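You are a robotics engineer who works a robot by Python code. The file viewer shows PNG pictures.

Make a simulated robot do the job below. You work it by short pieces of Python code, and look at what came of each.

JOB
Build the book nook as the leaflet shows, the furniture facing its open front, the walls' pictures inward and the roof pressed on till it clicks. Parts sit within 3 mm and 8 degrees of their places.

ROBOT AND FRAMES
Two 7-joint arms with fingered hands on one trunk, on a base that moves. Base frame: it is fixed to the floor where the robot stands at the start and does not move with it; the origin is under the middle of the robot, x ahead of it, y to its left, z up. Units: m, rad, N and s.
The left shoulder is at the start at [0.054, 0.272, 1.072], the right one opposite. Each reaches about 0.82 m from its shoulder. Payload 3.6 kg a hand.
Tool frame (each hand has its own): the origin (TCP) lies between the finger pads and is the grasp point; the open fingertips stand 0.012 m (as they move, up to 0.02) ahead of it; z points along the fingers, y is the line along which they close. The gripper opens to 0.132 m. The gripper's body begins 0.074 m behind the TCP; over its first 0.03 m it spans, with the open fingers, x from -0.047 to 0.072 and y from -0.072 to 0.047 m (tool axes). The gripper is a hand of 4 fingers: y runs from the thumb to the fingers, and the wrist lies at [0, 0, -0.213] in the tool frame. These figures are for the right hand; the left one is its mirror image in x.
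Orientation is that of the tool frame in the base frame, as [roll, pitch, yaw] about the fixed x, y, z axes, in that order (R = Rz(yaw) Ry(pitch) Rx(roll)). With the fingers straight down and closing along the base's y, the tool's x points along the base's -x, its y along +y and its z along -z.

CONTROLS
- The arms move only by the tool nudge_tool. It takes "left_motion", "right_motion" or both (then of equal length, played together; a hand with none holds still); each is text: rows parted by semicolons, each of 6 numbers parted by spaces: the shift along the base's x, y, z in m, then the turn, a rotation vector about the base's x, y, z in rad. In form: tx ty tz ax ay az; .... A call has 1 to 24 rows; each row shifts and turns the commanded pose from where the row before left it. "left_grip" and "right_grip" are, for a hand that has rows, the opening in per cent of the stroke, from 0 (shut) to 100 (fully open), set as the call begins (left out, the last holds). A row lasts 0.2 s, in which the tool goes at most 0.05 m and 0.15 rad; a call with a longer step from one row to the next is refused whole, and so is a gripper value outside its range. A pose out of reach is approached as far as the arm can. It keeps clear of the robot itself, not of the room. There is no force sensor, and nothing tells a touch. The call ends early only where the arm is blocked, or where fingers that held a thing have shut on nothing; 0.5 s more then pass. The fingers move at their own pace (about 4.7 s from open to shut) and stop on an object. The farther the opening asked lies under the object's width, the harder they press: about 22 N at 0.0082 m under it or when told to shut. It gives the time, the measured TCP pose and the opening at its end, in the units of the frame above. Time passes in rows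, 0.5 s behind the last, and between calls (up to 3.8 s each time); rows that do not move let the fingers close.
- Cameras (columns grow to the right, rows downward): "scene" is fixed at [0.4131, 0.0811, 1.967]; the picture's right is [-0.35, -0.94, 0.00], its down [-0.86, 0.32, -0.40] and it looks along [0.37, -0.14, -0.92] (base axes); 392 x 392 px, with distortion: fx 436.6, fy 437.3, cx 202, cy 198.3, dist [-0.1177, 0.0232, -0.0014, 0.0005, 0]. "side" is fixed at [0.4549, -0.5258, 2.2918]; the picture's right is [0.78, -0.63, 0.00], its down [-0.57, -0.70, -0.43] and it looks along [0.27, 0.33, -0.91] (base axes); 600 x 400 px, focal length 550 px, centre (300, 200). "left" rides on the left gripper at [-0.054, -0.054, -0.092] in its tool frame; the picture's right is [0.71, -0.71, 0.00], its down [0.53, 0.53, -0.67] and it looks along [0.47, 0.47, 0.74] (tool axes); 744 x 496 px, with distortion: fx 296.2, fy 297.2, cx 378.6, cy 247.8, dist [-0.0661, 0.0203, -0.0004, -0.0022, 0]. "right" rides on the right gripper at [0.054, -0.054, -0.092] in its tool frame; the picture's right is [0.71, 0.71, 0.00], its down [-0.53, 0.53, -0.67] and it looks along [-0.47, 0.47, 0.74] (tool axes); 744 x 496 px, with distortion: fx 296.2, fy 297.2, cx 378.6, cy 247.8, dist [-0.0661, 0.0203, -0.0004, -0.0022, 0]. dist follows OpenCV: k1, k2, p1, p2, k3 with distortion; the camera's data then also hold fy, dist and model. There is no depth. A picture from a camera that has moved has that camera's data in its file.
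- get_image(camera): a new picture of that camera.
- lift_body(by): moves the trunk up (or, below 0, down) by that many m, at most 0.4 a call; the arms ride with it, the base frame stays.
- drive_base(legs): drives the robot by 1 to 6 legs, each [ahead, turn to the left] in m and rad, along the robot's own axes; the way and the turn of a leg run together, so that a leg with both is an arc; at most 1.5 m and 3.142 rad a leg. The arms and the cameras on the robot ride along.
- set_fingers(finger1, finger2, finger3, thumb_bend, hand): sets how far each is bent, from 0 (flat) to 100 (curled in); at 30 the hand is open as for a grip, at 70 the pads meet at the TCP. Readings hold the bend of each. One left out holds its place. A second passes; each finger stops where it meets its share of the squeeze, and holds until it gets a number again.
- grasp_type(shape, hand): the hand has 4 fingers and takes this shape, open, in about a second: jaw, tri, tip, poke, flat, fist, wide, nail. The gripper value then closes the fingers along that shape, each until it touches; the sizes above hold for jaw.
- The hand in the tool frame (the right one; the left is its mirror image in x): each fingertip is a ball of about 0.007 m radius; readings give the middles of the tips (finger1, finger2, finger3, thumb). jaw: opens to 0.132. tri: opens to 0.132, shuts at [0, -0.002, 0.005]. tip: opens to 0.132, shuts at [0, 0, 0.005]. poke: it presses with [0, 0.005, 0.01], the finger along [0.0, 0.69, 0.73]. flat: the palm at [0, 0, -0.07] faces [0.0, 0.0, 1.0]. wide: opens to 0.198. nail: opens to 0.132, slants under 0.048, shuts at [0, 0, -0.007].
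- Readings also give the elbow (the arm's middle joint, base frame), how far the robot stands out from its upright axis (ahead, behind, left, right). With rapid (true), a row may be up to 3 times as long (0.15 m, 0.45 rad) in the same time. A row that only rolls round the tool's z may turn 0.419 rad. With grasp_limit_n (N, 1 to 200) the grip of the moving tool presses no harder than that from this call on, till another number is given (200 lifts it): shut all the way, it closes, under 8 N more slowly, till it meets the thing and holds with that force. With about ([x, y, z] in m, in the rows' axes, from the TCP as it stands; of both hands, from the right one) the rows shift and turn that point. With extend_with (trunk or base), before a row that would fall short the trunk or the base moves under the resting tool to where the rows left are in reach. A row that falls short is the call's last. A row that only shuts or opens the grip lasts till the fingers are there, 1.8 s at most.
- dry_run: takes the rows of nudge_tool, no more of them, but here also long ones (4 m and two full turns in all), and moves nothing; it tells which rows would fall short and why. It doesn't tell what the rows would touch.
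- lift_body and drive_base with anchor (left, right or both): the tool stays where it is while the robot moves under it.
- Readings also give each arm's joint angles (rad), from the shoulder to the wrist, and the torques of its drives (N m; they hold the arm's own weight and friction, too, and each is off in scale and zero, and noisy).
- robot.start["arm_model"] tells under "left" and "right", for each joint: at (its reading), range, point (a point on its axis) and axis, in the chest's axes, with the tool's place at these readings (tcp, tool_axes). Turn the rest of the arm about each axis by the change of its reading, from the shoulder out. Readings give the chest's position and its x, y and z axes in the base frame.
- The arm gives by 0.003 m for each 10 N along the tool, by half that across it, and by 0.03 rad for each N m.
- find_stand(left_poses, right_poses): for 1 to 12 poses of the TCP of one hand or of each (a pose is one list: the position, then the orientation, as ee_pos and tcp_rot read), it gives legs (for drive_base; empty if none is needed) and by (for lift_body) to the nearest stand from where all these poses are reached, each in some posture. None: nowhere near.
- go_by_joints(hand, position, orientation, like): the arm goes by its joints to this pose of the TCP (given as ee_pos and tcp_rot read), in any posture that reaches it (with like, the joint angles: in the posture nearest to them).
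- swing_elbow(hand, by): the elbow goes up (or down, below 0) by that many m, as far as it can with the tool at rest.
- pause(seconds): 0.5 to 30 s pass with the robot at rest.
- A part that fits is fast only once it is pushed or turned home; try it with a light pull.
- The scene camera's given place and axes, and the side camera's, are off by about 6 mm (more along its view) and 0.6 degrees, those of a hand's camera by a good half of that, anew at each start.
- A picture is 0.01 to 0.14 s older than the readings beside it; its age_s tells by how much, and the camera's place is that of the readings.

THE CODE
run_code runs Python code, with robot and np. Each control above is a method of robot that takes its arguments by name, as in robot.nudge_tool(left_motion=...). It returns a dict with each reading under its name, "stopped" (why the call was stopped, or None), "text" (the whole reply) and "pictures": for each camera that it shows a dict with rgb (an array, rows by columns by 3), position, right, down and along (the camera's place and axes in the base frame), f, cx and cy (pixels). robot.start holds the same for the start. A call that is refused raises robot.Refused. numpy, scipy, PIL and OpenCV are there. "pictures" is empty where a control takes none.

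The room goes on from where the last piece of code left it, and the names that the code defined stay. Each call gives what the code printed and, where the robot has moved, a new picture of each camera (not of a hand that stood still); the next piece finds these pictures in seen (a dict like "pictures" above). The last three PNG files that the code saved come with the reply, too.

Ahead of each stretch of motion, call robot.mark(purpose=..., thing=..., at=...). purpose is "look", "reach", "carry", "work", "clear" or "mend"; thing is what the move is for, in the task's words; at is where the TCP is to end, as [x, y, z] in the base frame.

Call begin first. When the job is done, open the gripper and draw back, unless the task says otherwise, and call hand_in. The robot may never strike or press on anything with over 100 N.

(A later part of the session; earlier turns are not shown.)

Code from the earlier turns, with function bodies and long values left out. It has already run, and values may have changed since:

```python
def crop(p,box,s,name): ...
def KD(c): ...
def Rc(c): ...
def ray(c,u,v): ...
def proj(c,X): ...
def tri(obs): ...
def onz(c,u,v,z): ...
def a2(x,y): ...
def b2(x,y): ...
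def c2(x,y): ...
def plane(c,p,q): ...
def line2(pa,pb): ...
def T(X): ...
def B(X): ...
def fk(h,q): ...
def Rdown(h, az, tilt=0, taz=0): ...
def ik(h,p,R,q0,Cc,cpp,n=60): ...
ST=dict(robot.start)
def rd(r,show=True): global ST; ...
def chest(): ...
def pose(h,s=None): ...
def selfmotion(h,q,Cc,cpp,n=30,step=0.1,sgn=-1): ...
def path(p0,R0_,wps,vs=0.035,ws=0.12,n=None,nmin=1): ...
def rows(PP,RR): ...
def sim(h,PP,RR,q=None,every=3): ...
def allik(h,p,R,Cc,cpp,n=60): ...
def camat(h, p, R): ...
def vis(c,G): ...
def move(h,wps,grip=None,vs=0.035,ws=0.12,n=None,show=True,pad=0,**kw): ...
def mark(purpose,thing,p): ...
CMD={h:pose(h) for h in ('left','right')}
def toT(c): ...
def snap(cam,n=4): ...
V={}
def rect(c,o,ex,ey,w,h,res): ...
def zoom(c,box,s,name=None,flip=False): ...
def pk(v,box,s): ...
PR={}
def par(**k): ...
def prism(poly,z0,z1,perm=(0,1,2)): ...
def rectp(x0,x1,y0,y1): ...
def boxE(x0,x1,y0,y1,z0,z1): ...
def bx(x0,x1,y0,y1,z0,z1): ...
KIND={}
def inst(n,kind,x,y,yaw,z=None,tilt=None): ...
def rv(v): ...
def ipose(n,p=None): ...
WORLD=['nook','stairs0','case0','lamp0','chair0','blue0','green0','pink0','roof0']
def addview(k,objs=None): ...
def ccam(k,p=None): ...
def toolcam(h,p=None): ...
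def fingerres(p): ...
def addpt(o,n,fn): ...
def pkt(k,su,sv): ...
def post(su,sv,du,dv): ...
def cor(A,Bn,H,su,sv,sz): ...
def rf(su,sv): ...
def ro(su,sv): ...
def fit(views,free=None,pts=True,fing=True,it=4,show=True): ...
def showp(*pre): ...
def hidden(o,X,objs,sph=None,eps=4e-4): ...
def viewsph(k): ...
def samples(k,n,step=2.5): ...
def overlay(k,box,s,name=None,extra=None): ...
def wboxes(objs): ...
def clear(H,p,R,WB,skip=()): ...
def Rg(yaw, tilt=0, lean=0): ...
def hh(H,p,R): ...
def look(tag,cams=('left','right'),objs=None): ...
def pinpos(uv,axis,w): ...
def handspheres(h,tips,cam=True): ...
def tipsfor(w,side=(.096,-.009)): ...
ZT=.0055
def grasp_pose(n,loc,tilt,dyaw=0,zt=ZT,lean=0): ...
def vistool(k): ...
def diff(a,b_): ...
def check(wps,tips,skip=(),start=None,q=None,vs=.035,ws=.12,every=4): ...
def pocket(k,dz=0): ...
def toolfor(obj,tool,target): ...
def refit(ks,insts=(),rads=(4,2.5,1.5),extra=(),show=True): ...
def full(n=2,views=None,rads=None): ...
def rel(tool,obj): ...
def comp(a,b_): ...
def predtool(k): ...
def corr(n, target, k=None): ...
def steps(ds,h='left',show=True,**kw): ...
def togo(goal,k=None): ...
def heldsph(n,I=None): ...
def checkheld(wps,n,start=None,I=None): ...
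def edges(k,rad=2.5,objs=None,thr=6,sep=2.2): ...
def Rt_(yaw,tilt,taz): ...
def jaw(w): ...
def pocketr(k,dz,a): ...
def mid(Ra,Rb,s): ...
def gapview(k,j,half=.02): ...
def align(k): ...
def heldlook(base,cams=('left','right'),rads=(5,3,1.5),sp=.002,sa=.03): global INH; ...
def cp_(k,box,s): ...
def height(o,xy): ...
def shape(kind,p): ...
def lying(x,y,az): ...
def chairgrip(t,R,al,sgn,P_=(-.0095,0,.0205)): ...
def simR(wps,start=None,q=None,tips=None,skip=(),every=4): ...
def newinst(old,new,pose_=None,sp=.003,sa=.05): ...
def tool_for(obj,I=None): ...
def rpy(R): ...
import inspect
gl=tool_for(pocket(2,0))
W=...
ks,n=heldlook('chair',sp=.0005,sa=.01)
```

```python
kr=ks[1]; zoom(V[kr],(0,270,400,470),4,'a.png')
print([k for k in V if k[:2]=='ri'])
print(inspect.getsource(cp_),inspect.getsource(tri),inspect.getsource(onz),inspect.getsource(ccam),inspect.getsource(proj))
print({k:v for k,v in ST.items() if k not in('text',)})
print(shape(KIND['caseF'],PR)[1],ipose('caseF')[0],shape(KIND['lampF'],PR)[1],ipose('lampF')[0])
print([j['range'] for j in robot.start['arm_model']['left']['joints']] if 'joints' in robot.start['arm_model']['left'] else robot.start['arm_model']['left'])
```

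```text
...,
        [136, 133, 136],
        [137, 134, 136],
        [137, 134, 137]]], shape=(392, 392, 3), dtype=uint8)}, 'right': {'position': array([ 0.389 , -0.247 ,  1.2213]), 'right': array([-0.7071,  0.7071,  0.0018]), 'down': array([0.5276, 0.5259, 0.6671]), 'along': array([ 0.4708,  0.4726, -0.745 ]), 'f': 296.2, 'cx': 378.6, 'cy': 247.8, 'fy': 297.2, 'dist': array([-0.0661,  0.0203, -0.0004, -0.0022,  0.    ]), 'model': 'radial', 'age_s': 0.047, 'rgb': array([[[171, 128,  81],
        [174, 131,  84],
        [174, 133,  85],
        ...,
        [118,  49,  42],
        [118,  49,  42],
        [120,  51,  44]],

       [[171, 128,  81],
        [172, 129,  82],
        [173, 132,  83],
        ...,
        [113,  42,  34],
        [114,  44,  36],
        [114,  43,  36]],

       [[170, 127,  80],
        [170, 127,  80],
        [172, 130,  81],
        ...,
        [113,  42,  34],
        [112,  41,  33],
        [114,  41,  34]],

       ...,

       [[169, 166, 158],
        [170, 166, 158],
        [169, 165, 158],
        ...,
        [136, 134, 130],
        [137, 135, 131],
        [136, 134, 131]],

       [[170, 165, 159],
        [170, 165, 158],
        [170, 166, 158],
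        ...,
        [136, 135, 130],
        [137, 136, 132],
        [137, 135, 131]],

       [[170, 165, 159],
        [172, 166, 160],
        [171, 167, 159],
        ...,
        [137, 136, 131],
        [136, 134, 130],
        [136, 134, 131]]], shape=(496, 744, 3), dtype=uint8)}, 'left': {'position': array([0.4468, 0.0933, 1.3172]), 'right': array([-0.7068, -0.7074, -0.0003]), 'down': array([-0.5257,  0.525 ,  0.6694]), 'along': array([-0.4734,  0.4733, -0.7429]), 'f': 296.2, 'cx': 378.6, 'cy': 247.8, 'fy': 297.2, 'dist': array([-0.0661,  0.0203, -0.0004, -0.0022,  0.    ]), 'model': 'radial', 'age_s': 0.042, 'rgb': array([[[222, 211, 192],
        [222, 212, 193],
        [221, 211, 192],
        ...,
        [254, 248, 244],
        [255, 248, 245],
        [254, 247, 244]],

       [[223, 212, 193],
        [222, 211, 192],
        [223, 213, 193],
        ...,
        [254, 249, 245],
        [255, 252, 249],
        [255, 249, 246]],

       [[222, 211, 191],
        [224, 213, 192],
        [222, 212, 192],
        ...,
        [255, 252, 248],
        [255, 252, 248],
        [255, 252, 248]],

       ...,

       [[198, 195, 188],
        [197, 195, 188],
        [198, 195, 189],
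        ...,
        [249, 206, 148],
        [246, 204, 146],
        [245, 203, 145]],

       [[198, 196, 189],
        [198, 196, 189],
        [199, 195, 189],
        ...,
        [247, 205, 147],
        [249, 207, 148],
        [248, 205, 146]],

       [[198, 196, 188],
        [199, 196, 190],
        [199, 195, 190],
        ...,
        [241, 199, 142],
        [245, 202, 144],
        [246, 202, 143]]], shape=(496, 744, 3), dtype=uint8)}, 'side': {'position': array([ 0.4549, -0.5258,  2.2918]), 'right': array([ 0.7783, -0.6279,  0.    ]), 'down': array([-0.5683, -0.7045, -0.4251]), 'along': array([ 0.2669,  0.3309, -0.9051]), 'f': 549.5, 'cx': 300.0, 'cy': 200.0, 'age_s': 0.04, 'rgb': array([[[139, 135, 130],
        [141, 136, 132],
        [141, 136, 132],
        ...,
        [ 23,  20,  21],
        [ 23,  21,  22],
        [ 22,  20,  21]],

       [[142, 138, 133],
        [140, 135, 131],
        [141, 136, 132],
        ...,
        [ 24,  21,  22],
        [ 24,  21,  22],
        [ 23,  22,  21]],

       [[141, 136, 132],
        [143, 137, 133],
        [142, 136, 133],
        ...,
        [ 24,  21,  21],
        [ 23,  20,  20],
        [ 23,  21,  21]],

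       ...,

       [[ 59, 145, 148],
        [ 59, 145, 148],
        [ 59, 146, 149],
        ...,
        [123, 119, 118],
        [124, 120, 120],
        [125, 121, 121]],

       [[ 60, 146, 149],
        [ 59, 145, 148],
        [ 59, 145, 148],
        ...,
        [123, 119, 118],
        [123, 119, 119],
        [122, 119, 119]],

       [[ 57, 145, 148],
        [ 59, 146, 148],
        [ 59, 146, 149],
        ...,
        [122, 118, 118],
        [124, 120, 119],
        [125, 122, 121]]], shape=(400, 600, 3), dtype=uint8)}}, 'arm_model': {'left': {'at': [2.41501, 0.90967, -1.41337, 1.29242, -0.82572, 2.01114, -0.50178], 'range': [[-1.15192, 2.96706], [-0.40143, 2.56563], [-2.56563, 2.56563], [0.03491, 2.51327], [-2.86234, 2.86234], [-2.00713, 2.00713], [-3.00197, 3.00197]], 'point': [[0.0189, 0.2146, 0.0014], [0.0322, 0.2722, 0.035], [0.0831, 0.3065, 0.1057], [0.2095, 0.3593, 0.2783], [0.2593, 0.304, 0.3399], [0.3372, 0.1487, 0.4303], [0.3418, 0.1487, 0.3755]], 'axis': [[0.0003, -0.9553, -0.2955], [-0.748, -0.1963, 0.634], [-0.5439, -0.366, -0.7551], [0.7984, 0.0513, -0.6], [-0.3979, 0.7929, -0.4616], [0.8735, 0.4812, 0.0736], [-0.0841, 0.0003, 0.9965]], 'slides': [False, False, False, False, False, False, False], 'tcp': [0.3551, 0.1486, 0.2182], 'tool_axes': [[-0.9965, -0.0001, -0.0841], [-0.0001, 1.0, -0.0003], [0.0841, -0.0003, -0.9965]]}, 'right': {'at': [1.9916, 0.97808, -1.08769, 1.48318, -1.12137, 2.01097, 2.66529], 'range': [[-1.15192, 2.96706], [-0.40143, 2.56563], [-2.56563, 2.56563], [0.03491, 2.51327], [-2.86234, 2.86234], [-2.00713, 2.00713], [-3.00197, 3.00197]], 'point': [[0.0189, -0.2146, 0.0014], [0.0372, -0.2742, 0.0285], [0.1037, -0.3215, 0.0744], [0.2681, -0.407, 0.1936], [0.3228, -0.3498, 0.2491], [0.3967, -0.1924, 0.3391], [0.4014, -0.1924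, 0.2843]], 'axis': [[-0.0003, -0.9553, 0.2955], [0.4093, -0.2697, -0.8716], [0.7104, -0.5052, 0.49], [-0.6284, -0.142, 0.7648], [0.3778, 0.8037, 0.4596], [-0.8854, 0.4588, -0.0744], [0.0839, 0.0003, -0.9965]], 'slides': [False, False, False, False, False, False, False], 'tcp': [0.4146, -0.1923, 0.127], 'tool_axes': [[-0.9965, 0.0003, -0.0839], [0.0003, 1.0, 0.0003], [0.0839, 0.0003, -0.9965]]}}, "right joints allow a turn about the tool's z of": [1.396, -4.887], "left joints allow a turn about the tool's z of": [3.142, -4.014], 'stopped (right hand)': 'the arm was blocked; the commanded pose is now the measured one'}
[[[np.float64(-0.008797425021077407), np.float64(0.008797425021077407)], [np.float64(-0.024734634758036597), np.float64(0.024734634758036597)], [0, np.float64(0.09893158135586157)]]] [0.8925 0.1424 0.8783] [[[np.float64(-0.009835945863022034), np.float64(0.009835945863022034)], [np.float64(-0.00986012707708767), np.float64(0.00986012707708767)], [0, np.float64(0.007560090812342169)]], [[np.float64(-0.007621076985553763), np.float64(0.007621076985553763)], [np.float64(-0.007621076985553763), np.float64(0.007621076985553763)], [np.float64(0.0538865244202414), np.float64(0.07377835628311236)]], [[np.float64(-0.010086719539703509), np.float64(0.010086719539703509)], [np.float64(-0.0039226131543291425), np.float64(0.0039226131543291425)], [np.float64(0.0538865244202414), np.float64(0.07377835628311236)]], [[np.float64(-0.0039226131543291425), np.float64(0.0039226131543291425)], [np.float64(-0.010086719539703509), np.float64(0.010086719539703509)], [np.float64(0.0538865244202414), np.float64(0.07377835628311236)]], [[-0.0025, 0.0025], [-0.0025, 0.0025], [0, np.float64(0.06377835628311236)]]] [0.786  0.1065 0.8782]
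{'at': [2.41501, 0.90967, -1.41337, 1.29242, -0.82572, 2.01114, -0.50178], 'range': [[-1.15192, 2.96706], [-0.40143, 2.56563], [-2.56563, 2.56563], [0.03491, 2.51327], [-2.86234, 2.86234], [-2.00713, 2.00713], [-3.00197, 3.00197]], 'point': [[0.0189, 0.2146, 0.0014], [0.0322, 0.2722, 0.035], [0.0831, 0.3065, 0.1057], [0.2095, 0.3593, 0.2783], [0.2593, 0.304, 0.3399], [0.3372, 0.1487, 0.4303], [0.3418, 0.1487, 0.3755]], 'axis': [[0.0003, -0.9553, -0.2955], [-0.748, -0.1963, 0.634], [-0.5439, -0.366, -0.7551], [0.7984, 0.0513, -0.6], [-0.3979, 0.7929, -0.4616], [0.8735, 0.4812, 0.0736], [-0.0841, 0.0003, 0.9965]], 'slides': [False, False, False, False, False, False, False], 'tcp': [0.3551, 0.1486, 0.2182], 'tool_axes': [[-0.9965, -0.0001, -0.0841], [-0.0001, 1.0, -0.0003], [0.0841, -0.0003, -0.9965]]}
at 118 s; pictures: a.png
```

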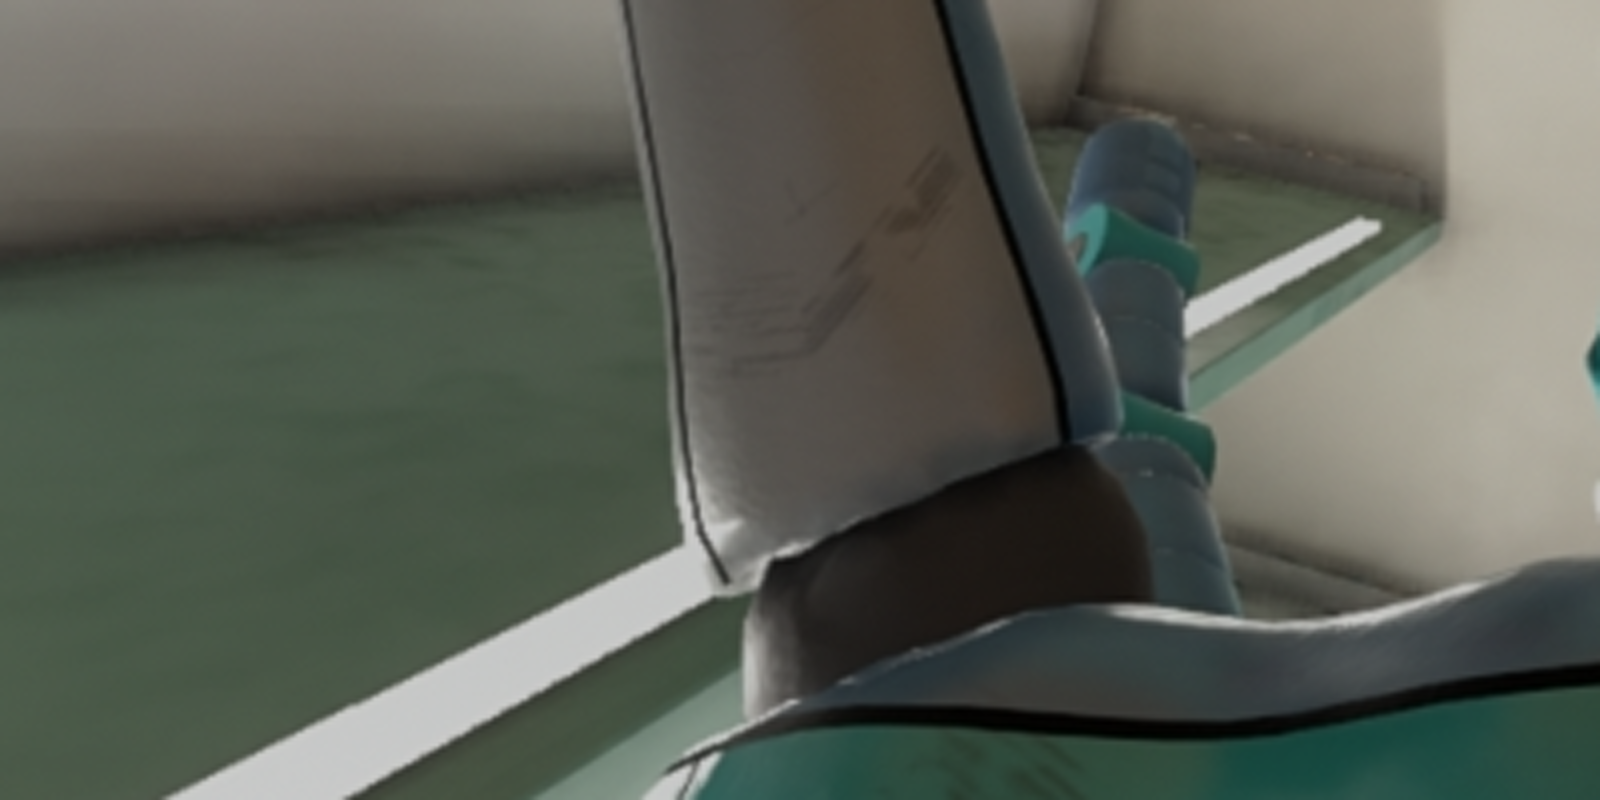

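```python
cr=ccam(kr); cs_=ccam('si_d')
def uz(c,u,v):
    o,d=ray(c,u,v); return o[[0,2]],d[[0,2]]/np.linalg.norm(d[[0,2]]),o,d
def zp(x,y): return (x+.5)/4-.5,(y+.5)/4-.5+270
def inter(a,b_):
    s=np.linalg.solve(np.c_[a[1],-b_[1]],b_[0]-a[0]); return a[0]+a[1]*s[0]
lowR=[zp(535,795),zp(742,653),zp(1195,372),zp(1440,222)]; upR=[zp(1195,408),zp(1440,238)]
lowS=[(581/2,1/2),(1013/2,798/2),(800/2,403/2)]; upS=[(627/2,1/2),(1060/2,798/2)]
for a in lowR:
    print('low',[inter(uz(cr,*a),uz(cs_,*b_)).round(3) for b_ in lowS])
for a in upR:
    print('up',[inter(uz(cr,*a),uz(cs_,*b_)).round(3) for b_ in upS])
for a in (zp(1443,220),zp(1443,238),zp(1075,128)):
    o,d=ray(cr,*a); print('on left wall',(o+d*(.565-o[1])/d[1]).round(3))
for a in (zp(170,797),zp(345,797),zp(1365,218),zp(1382,226)):
    print('strip',onz(cr,*a,1.27).round(3))
zoom(V['si_d'],(280,0,560,400),3,'a.png');
```

```text
low [array([0.979, 1.275]), array([0.949, 1.246]), array([0.962, 1.259])]
low [array([0.979, 1.274]), array([0.949, 1.244]), array([0.963, 1.257])]
low [array([0.979, 1.275]), array([0.949, 1.245]), array([0.962, 1.258])]
low [array([0.977, 1.279]), array([0.947, 1.249]), array([0.961, 1.262])]
up [array([1.008, 1.323]), array([0.972, 1.283])]
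up [array([1.007, 1.325]), array([0.971, 1.286])]
on left wall [0.978 0.565 1.279]
on left wall [0.975 0.565 1.292]
on left wall [1.287 0.565 1.276]
strip [ 1.016 -0.168  1.27 ]
strip [ 0.996 -0.159  1.27 ]
strip [1.01  0.461 1.27 ]
strip [0.995 0.449 1.27 ]
at 118 s; pictures: a.png
```

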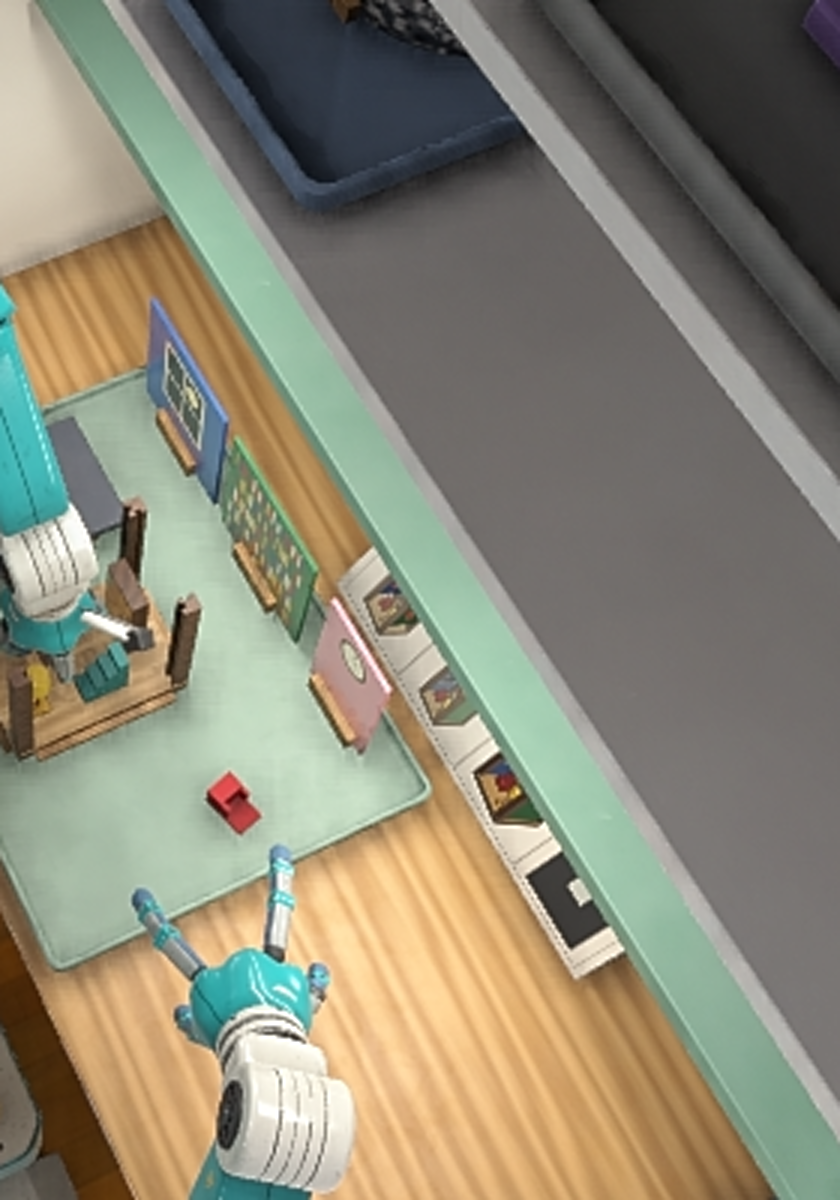

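```python
def zs(x,y): return (x+.5)/3-.5+280,(y+.5)/3-.5
lowS=[zs(33,2),zs(166,213),zs(373,548),zs(624,953),zs(775,1197)]; upS=[zs(48,2),zs(795,1197)]
for a in lowR[::3]: print('low',[inter(uz(cr,*a),uz(cs_,*b_)).round(3) for b_ in lowS])
for a in upR: print('up',[inter(uz(cr,*a),uz(cs_,*b_)).round(3) for b_ in upS])
# grey shelf above: rays
for b_ in (zs(105,2),zs(838,1140)):
    a=uz(cs_,*b_); print('grey',[(z,round(a[0][0]+a[1][0]*(z-a[0][1])/a[1][1],3)) for z in (1.35,1.4,1.45,1.5,1.55,1.6)])
o,d=ray(cr,*zp(1235,560)); print((o+d*(.565-o[1])/d[1]).round(3)); o,d=ray(cr,*zp(1380,600)); print((o+d*(.565-o[1])/d[1]).round(3))
zoom(V['sc_d'],(0,0,392,160),4,'a.png');
zoom(V[kr],(370,170,500,420),4,'b.png');
```

```text
low [array([0.979, 1.276]), array([0.982, 1.278]), array([0.983, 1.279]), array([0.985, 1.281]), array([0.985, 1.282])]
low [array([0.978, 1.279]), array([0.98 , 1.282]), array([0.981, 1.283]), array([0.983, 1.285]), array([0.984, 1.285])]
up [array([0.982, 1.295]), array([0.988, 1.301])]
up [array([0.981, 1.297]), array([0.987, 1.303])]
grey [(1.35, np.float64(0.999)), (1.4, np.float64(0.976)), (1.45, np.float64(0.953)), (1.5, np.float64(0.93)), (1.55, np.float64(0.907)), (1.6, np.float64(0.884))]
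grey [(1.35, np.float64(1.006)), (1.4, np.float64(0.982)), (1.45, np.float64(0.959)), (1.5, np.float64(0.936)), (1.55, np.float64(0.912)), (1.6, np.float64(0.889))]
[1.084 0.565 1.566]
[0.968 0.565 1.564]
at 118 s; pictures: a.png, b.png
```

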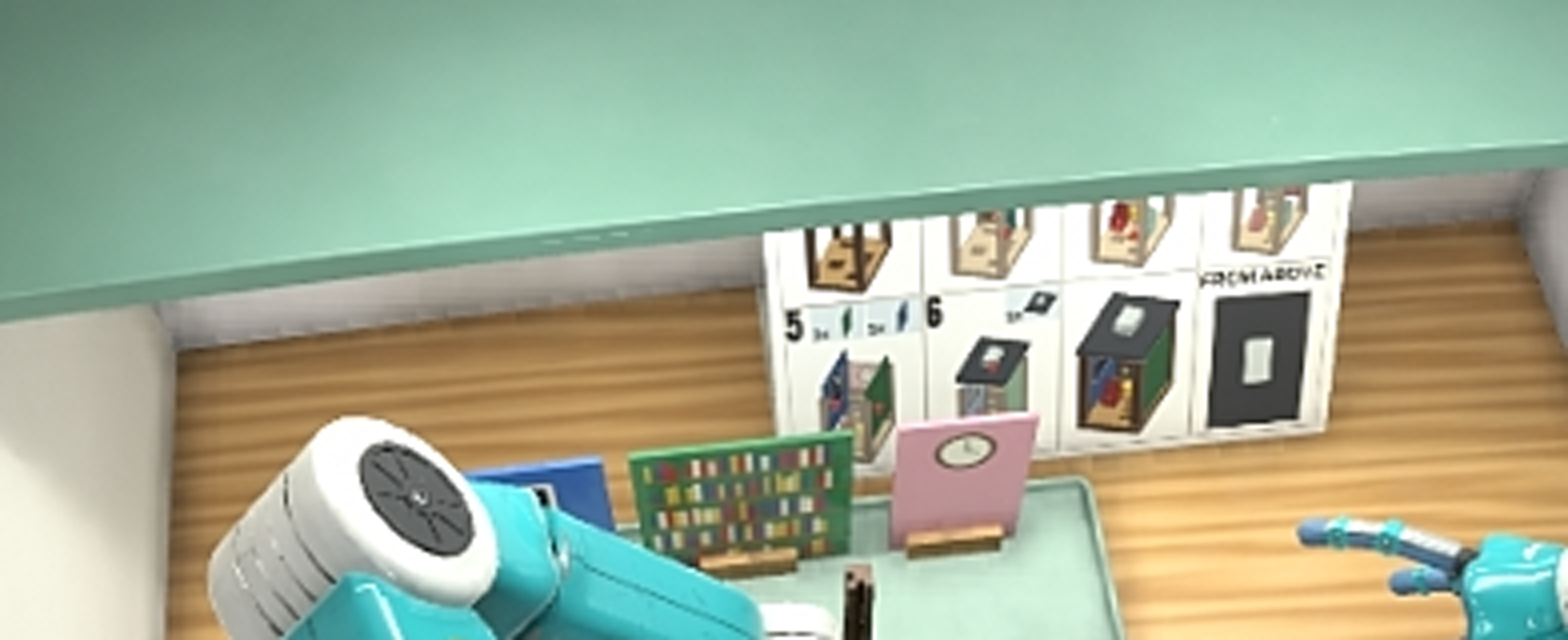

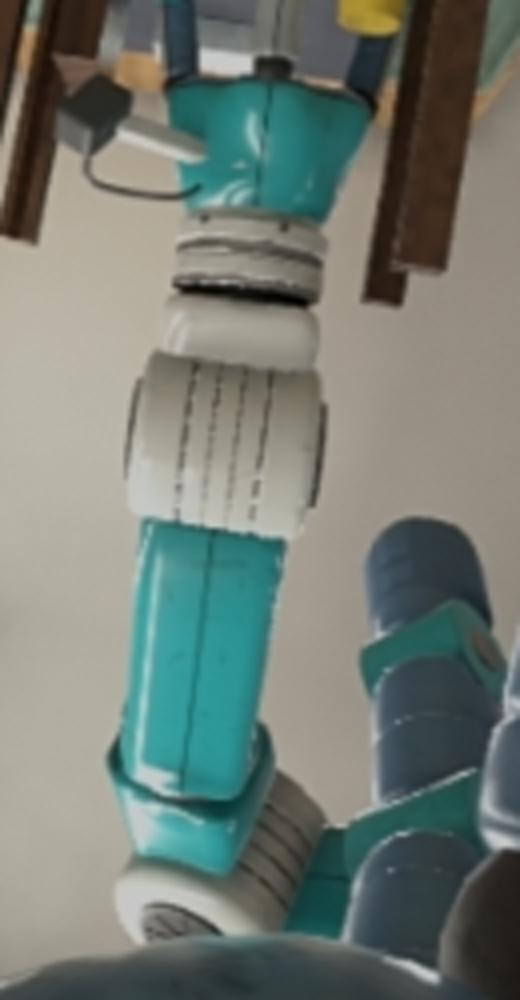

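```python
newinst(n,'chairF',pocket(2,-.005),.0005,.01)
def wboxes(objs):
    o=[]
    for n in objs:
        t,R=ipose(n); o+=[(n,t,R,np.array(b_)) for b_ in shape(KIND[n],PR)[1]]
    I=np.eye(3);z=np.zeros(3)
    o+=[('tray',z,I,np.array([[.68,1.3],[-.6,.6],[.8,PR['ztray']]])),('rim',z,I,np.array([[.695,.705],[-.12,.395],[.8,PR['ztray']+.012]])),('shelf',z,I,np.array([[.979,1.3],[-.6,.6],[1.277,1.303]])),('shelf',z,I,np.array([[.994,1.018],[-.6,.6],[1.268,1.28]])),('grey',z,I,np.array([[.88,1.3],[-.6,.6],[1.555,1.62]])),('lwall',z,I,np.array([[0,1.3],[.565,.7],[0,2]]))]
    return o
def armcheck(wps,start=None,q=None):
    PP,RR=path(*(start or CMD['left']),wps,.015,.05); Cc,cpp=chest(); q=np.array(ST['left_joint angles'] if q is None else q); WB=wboxes([]); best={}
    for i,(p,R) in enumerate(zip(PP,RR)):
        q,e,E=ik('left',p,R,q,Cc,cpp); Wr=p-.213*R[:,2]
        H=np.array([[*(Wr+(E-Wr)*u),.042 if u<.6 else .055,7] for u in np.linspace(.1,.9,9)]+[[*E,.075,8]])
        for d,j,n in clear(H,np.zeros(3),np.eye(3),WB):
            if d<best.get(n,(1,))[0]: best[n]=(d,j,round(i/(len(PP)-1),2))
    print('  arm',sorted([(*v,n) for n,v in best.items()])[:3])
def wallgrasp(n,yaw,lean,depth):
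    t,R=ipose(n); Rr=rv([0,0,PR[n+'_w']])@Rt_(yaw,lean,180); return t+R@[0,0,WH-depth]-ZT*Rr[:,2],Rr
print([ (k,round(PR[k],4)) for k in PR if k[0]=='w' or k.startswith('pink0')], shape(KIND['pink0'],PR)[1])
WH=shape(KIND['pink0'],PR)[1][0][2][1]
gp,gR=wallgrasp('pink0',-45,14,.045); a1=wallgrasp('pink0',-45,31,-.016); a2=wallgrasp('pink0',-45,24,.015)
p0,R0=CMD['left']
W1=[(p0+[0,0,.05],R0),(p0+[0,-.006,.115],mid(R0,a1[1],.08)),((.845,.10,1.055),mid(R0,a1[1],.35)),((.91,.025,1.07),mid(R0,a1[1],.7)),(a1[0]+[-.04,.003,.012],a1[1]),a1]
q=check(W1,jaw(.033),skip=()); armcheck(W1)
q=check([a2,(gp,gR)],jaw(.04),start=a1,q=q); armcheck([a2,(gp,gR)],start=a1,q=q)
print(clear(handspheres('left',jaw(.0124)),gp+[0,0,.027],gR,wboxes(WORLD))[:3])
```

```text
[('wW', np.float64(0.1467)), ('wP', np.float64(0.0929)), ('wH', np.float64(0.1576)), ('wT', np.float64(0.0048)), ('pink0_x', np.float64(1.0374)), ('pink0_y', np.float64(-0.0102)), ('pink0_w', np.float64(0.0116)), ('pink0_a', np.float64(0.0013)), ('pink0_b', np.float64(-0.0273))] [[[np.float64(-0.0023935472295412903), np.float64(0.0023935472295412903)], [np.float64(-0.046442628791138446), np.float64(0.046442628791138446)], [0, np.float64(0.15760899433851566)]]]
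  clear [(-0.0005, 2, 0.0, 'chairF'), (0.0004, 2, 0.0, 'nook'), (0.0025, 0, 0.0, 'caseF'), (0.0043, 3, 0.0, 'stairs13'), (0.0074, 2, 1.0, 'pink0')]
  elbow max [0.782 0.346 1.452] min [0.747 0.189 1.332] end [0.782 0.189 1.384] q [ 1.78  0.33 -2.02  1.29 -1.76  0.8  -0.82] qmax [ 1.93  0.86 -2.    2.09 -1.7   0.93 -0.02] qmin [ 1.52  0.33 -2.15  1.29 -1.86  0.71 -0.82] ikerr 0.0002
  arm [(0.038, 7, 1.0, 'shelf'), (0.0815, 8, 0.62, 'grey'), (0.1438, 8, 0.28, 'lwall')]
  clear [(0.0072, 1, 0.5, 'pink0'), (0.0171, 5, 0.67, 'shelf'), (0.0376, 1, 0.83, 'green0'), (0.0641, 2, 0.17, 'nook'), (0.0813, 3, 1.0, 'stands')]
  elbow max [0.785 0.189 1.384] min [0.78  0.165 1.304] end [0.78  0.165 1.304] q [ 1.56  0.19 -1.86  0.79 -1.38  0.98 -1.42] qmax [ 1.78  0.33 -1.86  1.29 -1.38  0.98 -0.82] qmin [ 1.56  0.19 -2.02  0.79 -1.76  0.8  -1.42] ikerr 0.0000
  arm [(0.0304, 7, 0.57, 'shelf'), (0.1186, 8, 0.0, 'grey'), (0.294, 7, 1.0, 'tray')]
[(-0.0074, 5, 'shelf'), (-0.001, 3, 'pink0'), (0.0478, 1, 'green0')]
at 118 s; pictures: none, as the robot has not moved
```

```python
mark('clear','armchair',W1[1][0])
r=steps([[0,0,0],[0,0,0],[0,0,.004],[0,0,.012],[0,0,.022],[0,-.001,.03],[0,-.003,.03]],left_grip=25)
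gp,gR=wallgrasp('pink0',-45,15,.045); a1=wallgrasp('pink0',-45,31,-.019)
mark('reach','pink back wall',gp)
W=[(CMD['left'][0]+[0,-.008,.025],W1[1][1])]+W1[2:-1]+[a1]
r=move('left',W,vs=.035)
ks=look('pw1'); align(ks[0]); refit(ks,['pink0','green0'],(5,3,1.5)); print(diff(vistool(ks[0]),a1))
overlay(ks[0],(0,0,744,496),2,'a.png'); overlay(ks[1],(340,80,520,260),6,'b.png');
```

```text
t 120.8 None [0.8208 0.1463 0.9971] err (array([-4.5, -1.2,  1.8]), array([ 0.08,  0.18, -0.19])) w 0.0323 [60.0, 60.0, 60.0, 60.0] tq [12.43, 1.36, 4.64, -0.75, 0.21, -0.01, 0.02]
t 123.4 stopped None
  left [ 1.0266 -0.0125  1.0491] y [0.6   0.714 0.361] z [ 0.51   0.006 -0.86 ] w 0.0323 [60.0, 60.0, 60.0, 60.0] el [0.781 0.194 1.389] q [1.798, 0.347, -2.005, 1.316, -1.756, 0.824, -0.819]
  right [ 0.831  -0.2018  1.1002] y [-0.692  0.635  0.344] z [ 0.254  0.66  -0.707] w 0.1313 [29.0, 30.0, 30.0, 31.0] el [ 0.596 -0.45   1.055] q [0.354, 0.419, -0.12, 2.218, -2.047, 1.689, 1.707]
  err mm [-3.1 -2.1  0.5] deg [ 0.01  0.31 -0.03]
{'le_pw1': (417, 0.23), 'ri_pw1': (505, 0.17)}
le_pw1 t0=0.5(0.3) r0=-0.0(0.1) t1=-0.0(0.3) r1=0.0(0.1) t2=-0.0(0.3) r2=0.0(0.0)
ri_pw1 t0=0.8(0.3) r0=-0.0(0.0) t1=0.3(0.3) r1=-0.0(0.0) t2=-0.6(0.4) r2=-0.0(0.0)
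pink0 x=1037.0(0.2) y=-10.3(0.3) w=0.4(0.1) a=0.0(0.1) b=-1.5(0.1)
green0 x=1036.2(0.5) y=139.3(1.1) w=0.2(0.3) a=-0.0(0.3) b=-1.5(0.2)
vis-cmd (array([-3.9, -1.4, -0.7]), array([ 0.06,  0.41, -0.02])) vis-read (array([-0.8,  0.7, -1.2]), array([0.05, 0.1 , 0.01]))
(array([-3.9, -1.4, -0.7]), array([ 0.06,  0.41, -0.02]))
at 123 s; pictures: scene, left, side, a.png, b.png
```

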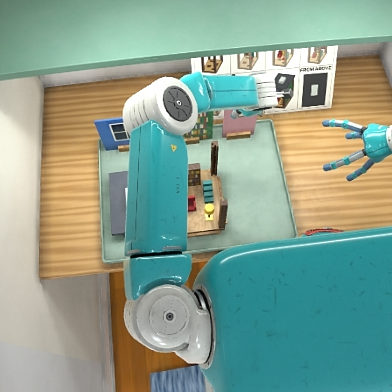

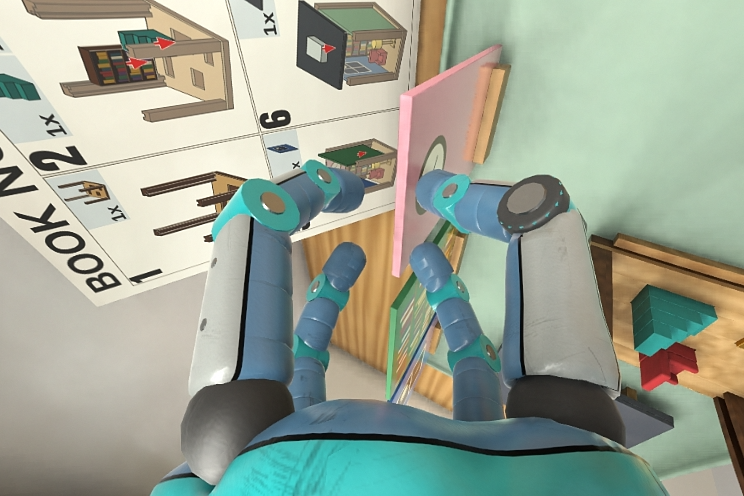

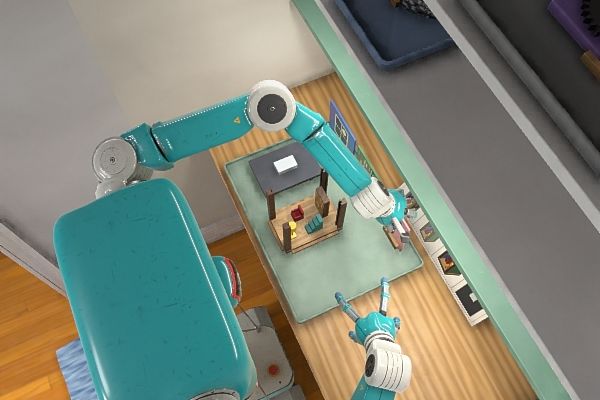

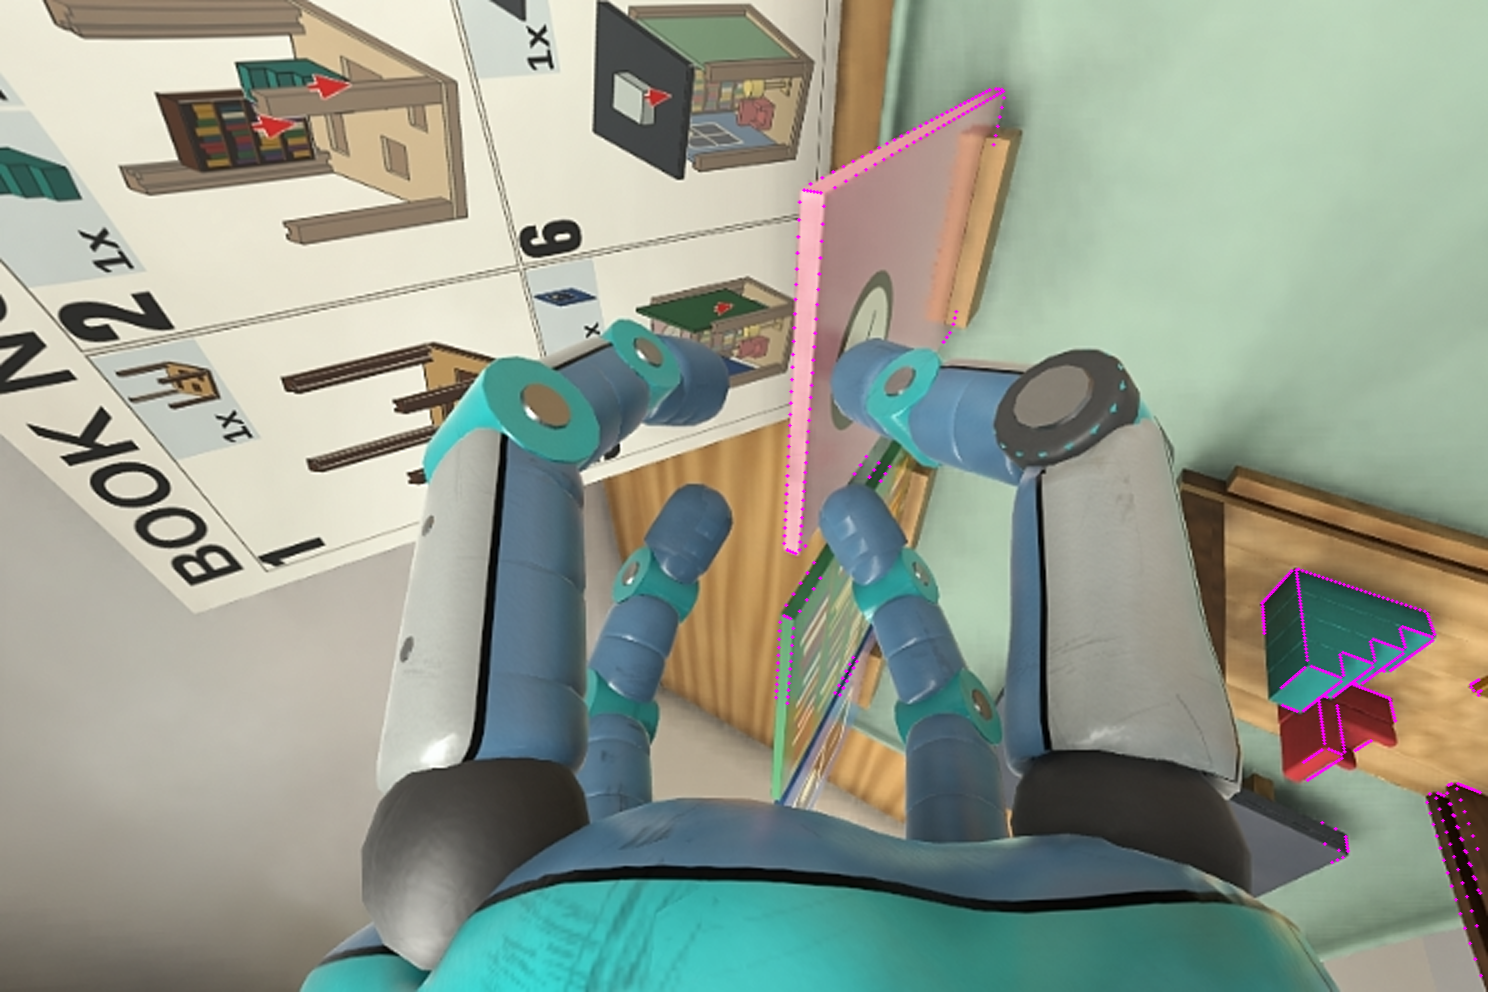

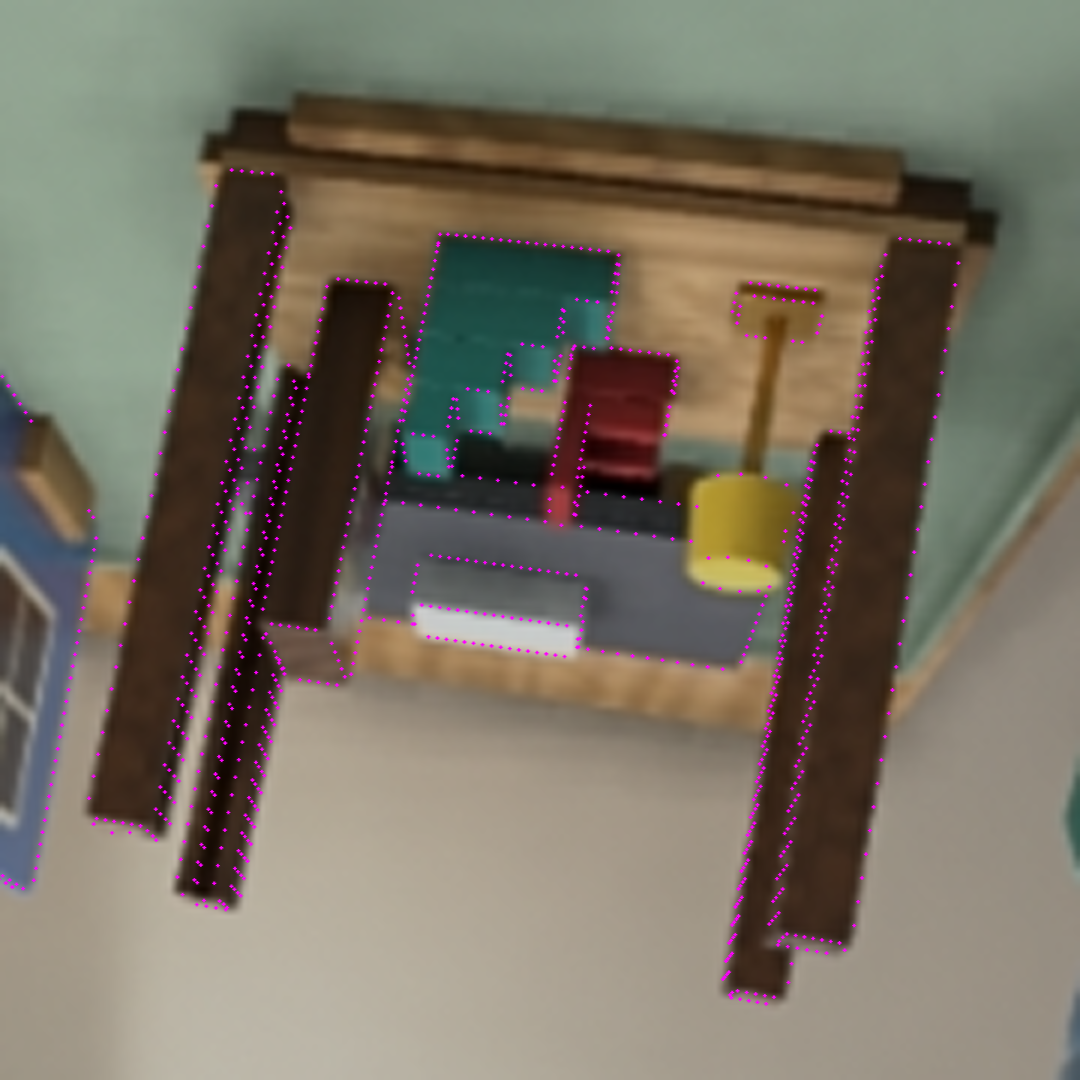

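```python
gp,gR=wallgrasp('pink0',-45,15,.045); a2=wallgrasp('pink0',-45,25,.015); a15=wallgrasp('pink0',-45,29.5,-.008)
W=[togo(a,ks[0]) for a in (a15,a2,(gp-[0,0,.001],gR))]
r=move('left',W,grip=31,vs=.016,ws=.08)
ks=look('pw2'); align(ks[0]); refit(ks,['pink0'],(5,3,1.5)); print(diff(vistool(ks[0]),(gp,gR)), ST['left_fingertips'])
overlay(ks[0],(150,0,600,400),3,'a.png'); zoom(V[ks[1]],(130,0,450,420),3,'b.png');
```

```text
t 124.9 stopped None
  left [ 1.0337 -0.0087  0.9874] y [0.678 0.712 0.183] z [ 0.261 -0.    -0.965] w 0.0396 [58.0, 57.0, 57.0, 58.0] el [0.785 0.173 1.308] q [1.578, 0.223, -1.862, 0.869, -1.419, 0.956, -1.368]
  right [ 0.8311 -0.2019  1.1002] y [-0.692  0.635  0.344] z [ 0.254  0.66  -0.707] w 0.1313 [29.0, 30.0, 30.0, 31.0] el [ 0.596 -0.45   1.055] q [0.354, 0.419, -0.12, 2.218, -2.047, 1.689, 1.707]
  err mm [-2.9  0.3  2.4] deg [-0.05  0.28 -0.06]
{'le_pw2': (383, 0.23), 'ri_pw2': (480, 0.18)}
le_pw2 t0=-0.3(0.2) r0=-0.0(0.1) t1=-0.0(0.3) r1=0.1(0.0) t2=-0.2(0.2) r2=-0.0(0.0)
ri_pw2 t0=0.7(0.3) r0=-0.0(0.0) t1=0.4(0.3) r1=-0.0(0.0) t2=-0.5(0.4) r2=-0.0(0.0)
pink0 x=1037.1(0.2) y=-10.0(0.3) w=0.4(0.1) a=0.1(0.1) b=-1.5(0.1)
vis-cmd (array([-4.2,  0.1,  0.9]), array([-0.12,  0.39, -0.13])) vis-read (array([-1.3, -0.2, -1.5]), array([-0.07,  0.11, -0.07]))
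(array([-0.3,  1.5,  0.6]), array([-0.18, -0.02, -0.09])) [[-0.0269, 0.0011, 0.0056], [0.0002, 0.0271, 0.0061], [0.0266, 0.0002, 0.0058], [-0.0003, -0.0273, 0.0046]]
at 125 s; pictures: scene, left, side, a.png, b.png
```

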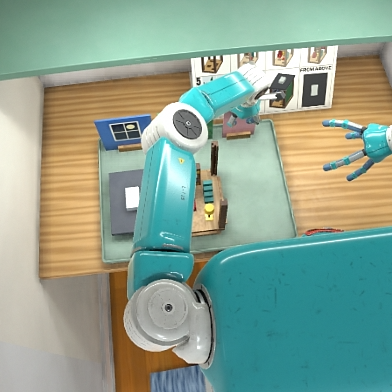

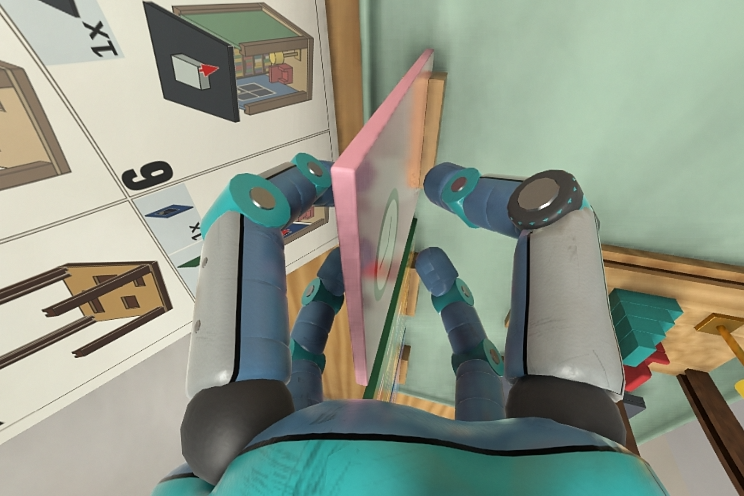

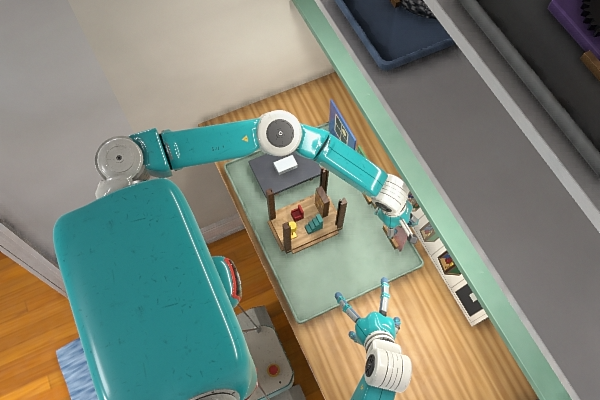

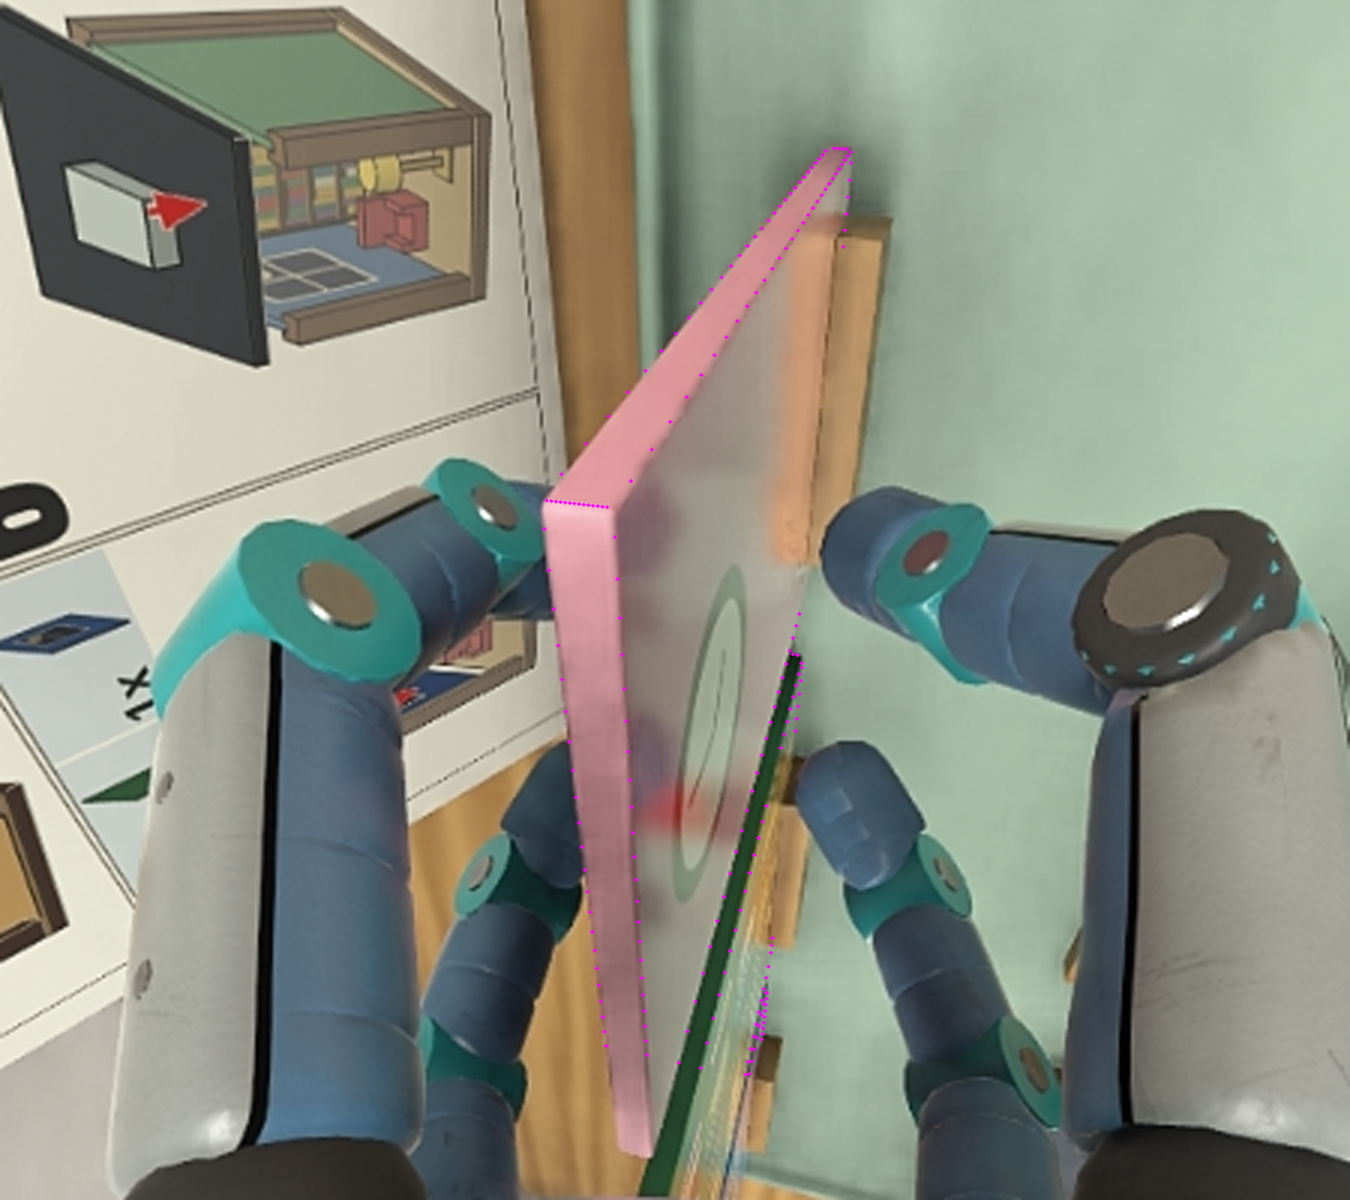

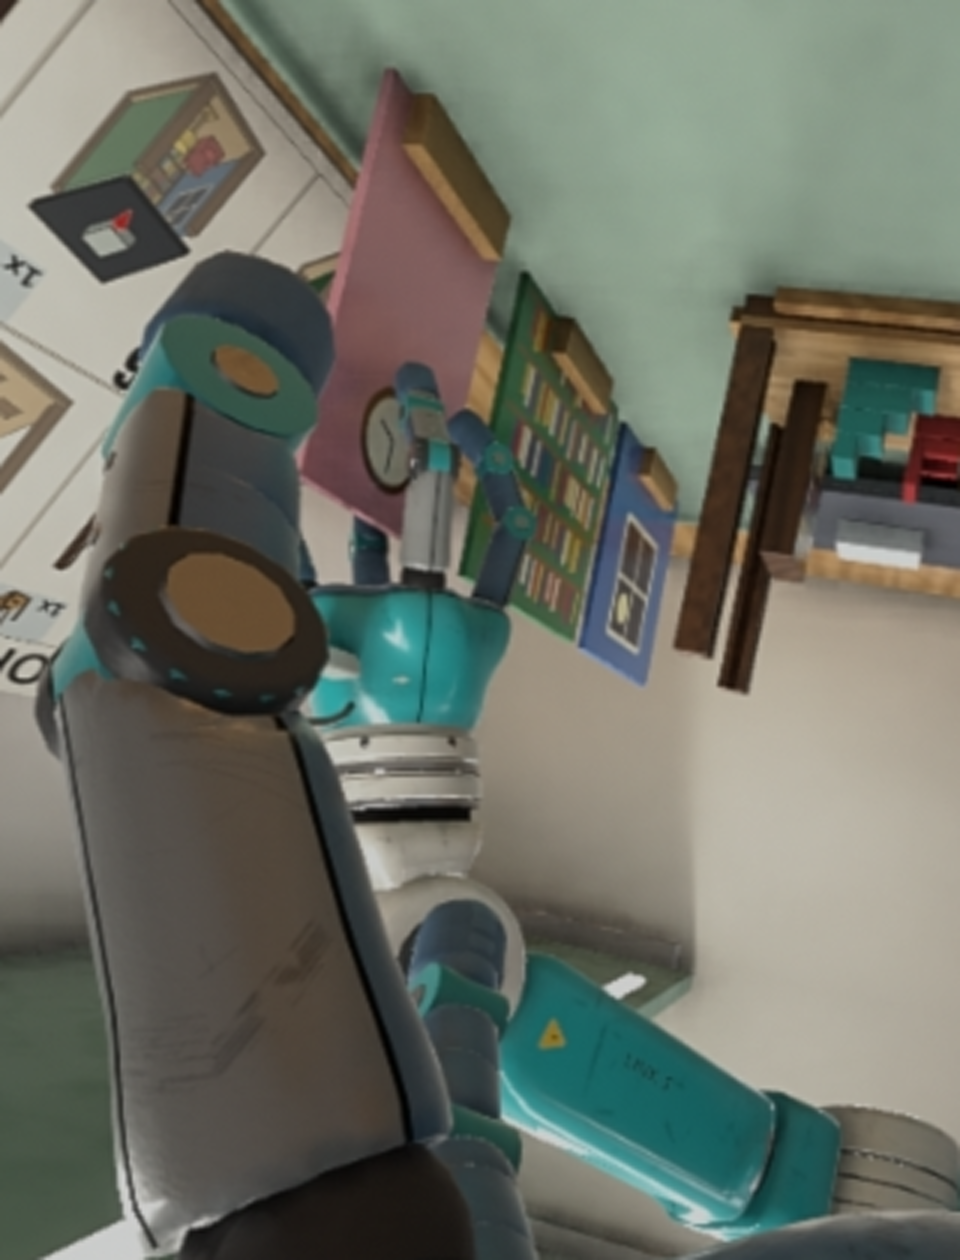

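```python
r=steps([[0,0,0]],left_grip=0,grasp_limit_n=10)
INH=rel(vistool(ks[0]),ipose('pink0')); P0=ipose('pink0')
ks,n=heldlook('pink'); print(INH[0], ST['left_width'], ST['left_fingertips'], diff(ipose(n),P0))
overlay(ks[0],(150,0,600,400),3,'a.png');
```

```text
t 126.8 None [ 1.0334 -0.0084  0.9872] err (array([-3.2,  0.6,  2.2]), array([-0.09,  0.4 , -0.02])) w 0.0087 [69.0, 69.0, 67.0, 67.0] tq [16.57, 2.99, 4.97, -2.96, -0.11, -0.29, 0.03]
{'le_46': (444, 0.29), 'ri_46': (482, 0.17)}
le_46 t0=-0.6(0.2) r0=-0.0(0.1) t1=-0.3(0.2) r1=0.1(0.0) t2=-1.2(0.3) r2=0.0(0.0)
ri_46 t0=0.7(0.3) r0=-0.0(0.0) t1=0.3(0.3) r1=-0.0(0.0) t2=-0.4(0.4) r2=-0.0(0.0)
pink46 x=1037.6(0.2) y=-10.4(0.3) z=867.9(0.4) w=-0.0(0.1) a=-0.1(0.1) b=-2.1(0.1)
vis-cmd (array([-4.4,  0.3,  0.7]), array([-0.09,  0.49, -0.06])) vis-read (array([-1.3, -0.3, -1.5]), array([ 0.  ,  0.09, -0.03]))
in-hand change (array([-1.3,  0.3, -0.5]), array([-0.24, -0.75,  0.47]))
[ 0.0167 -0.0188  0.1152] 0.0087 [[-0.0093, 0.0001, 0.005], [0.0004, 0.0092, 0.005], [0.0116, 0.0002, 0.0041], [0.0003, -0.0105, 0.0047]] (array([ 0.5, -0.4,  0.5]), array([-0.19, -0.6 , -0.47]))
at 127 s; pictures: scene, left, side, a.png
```

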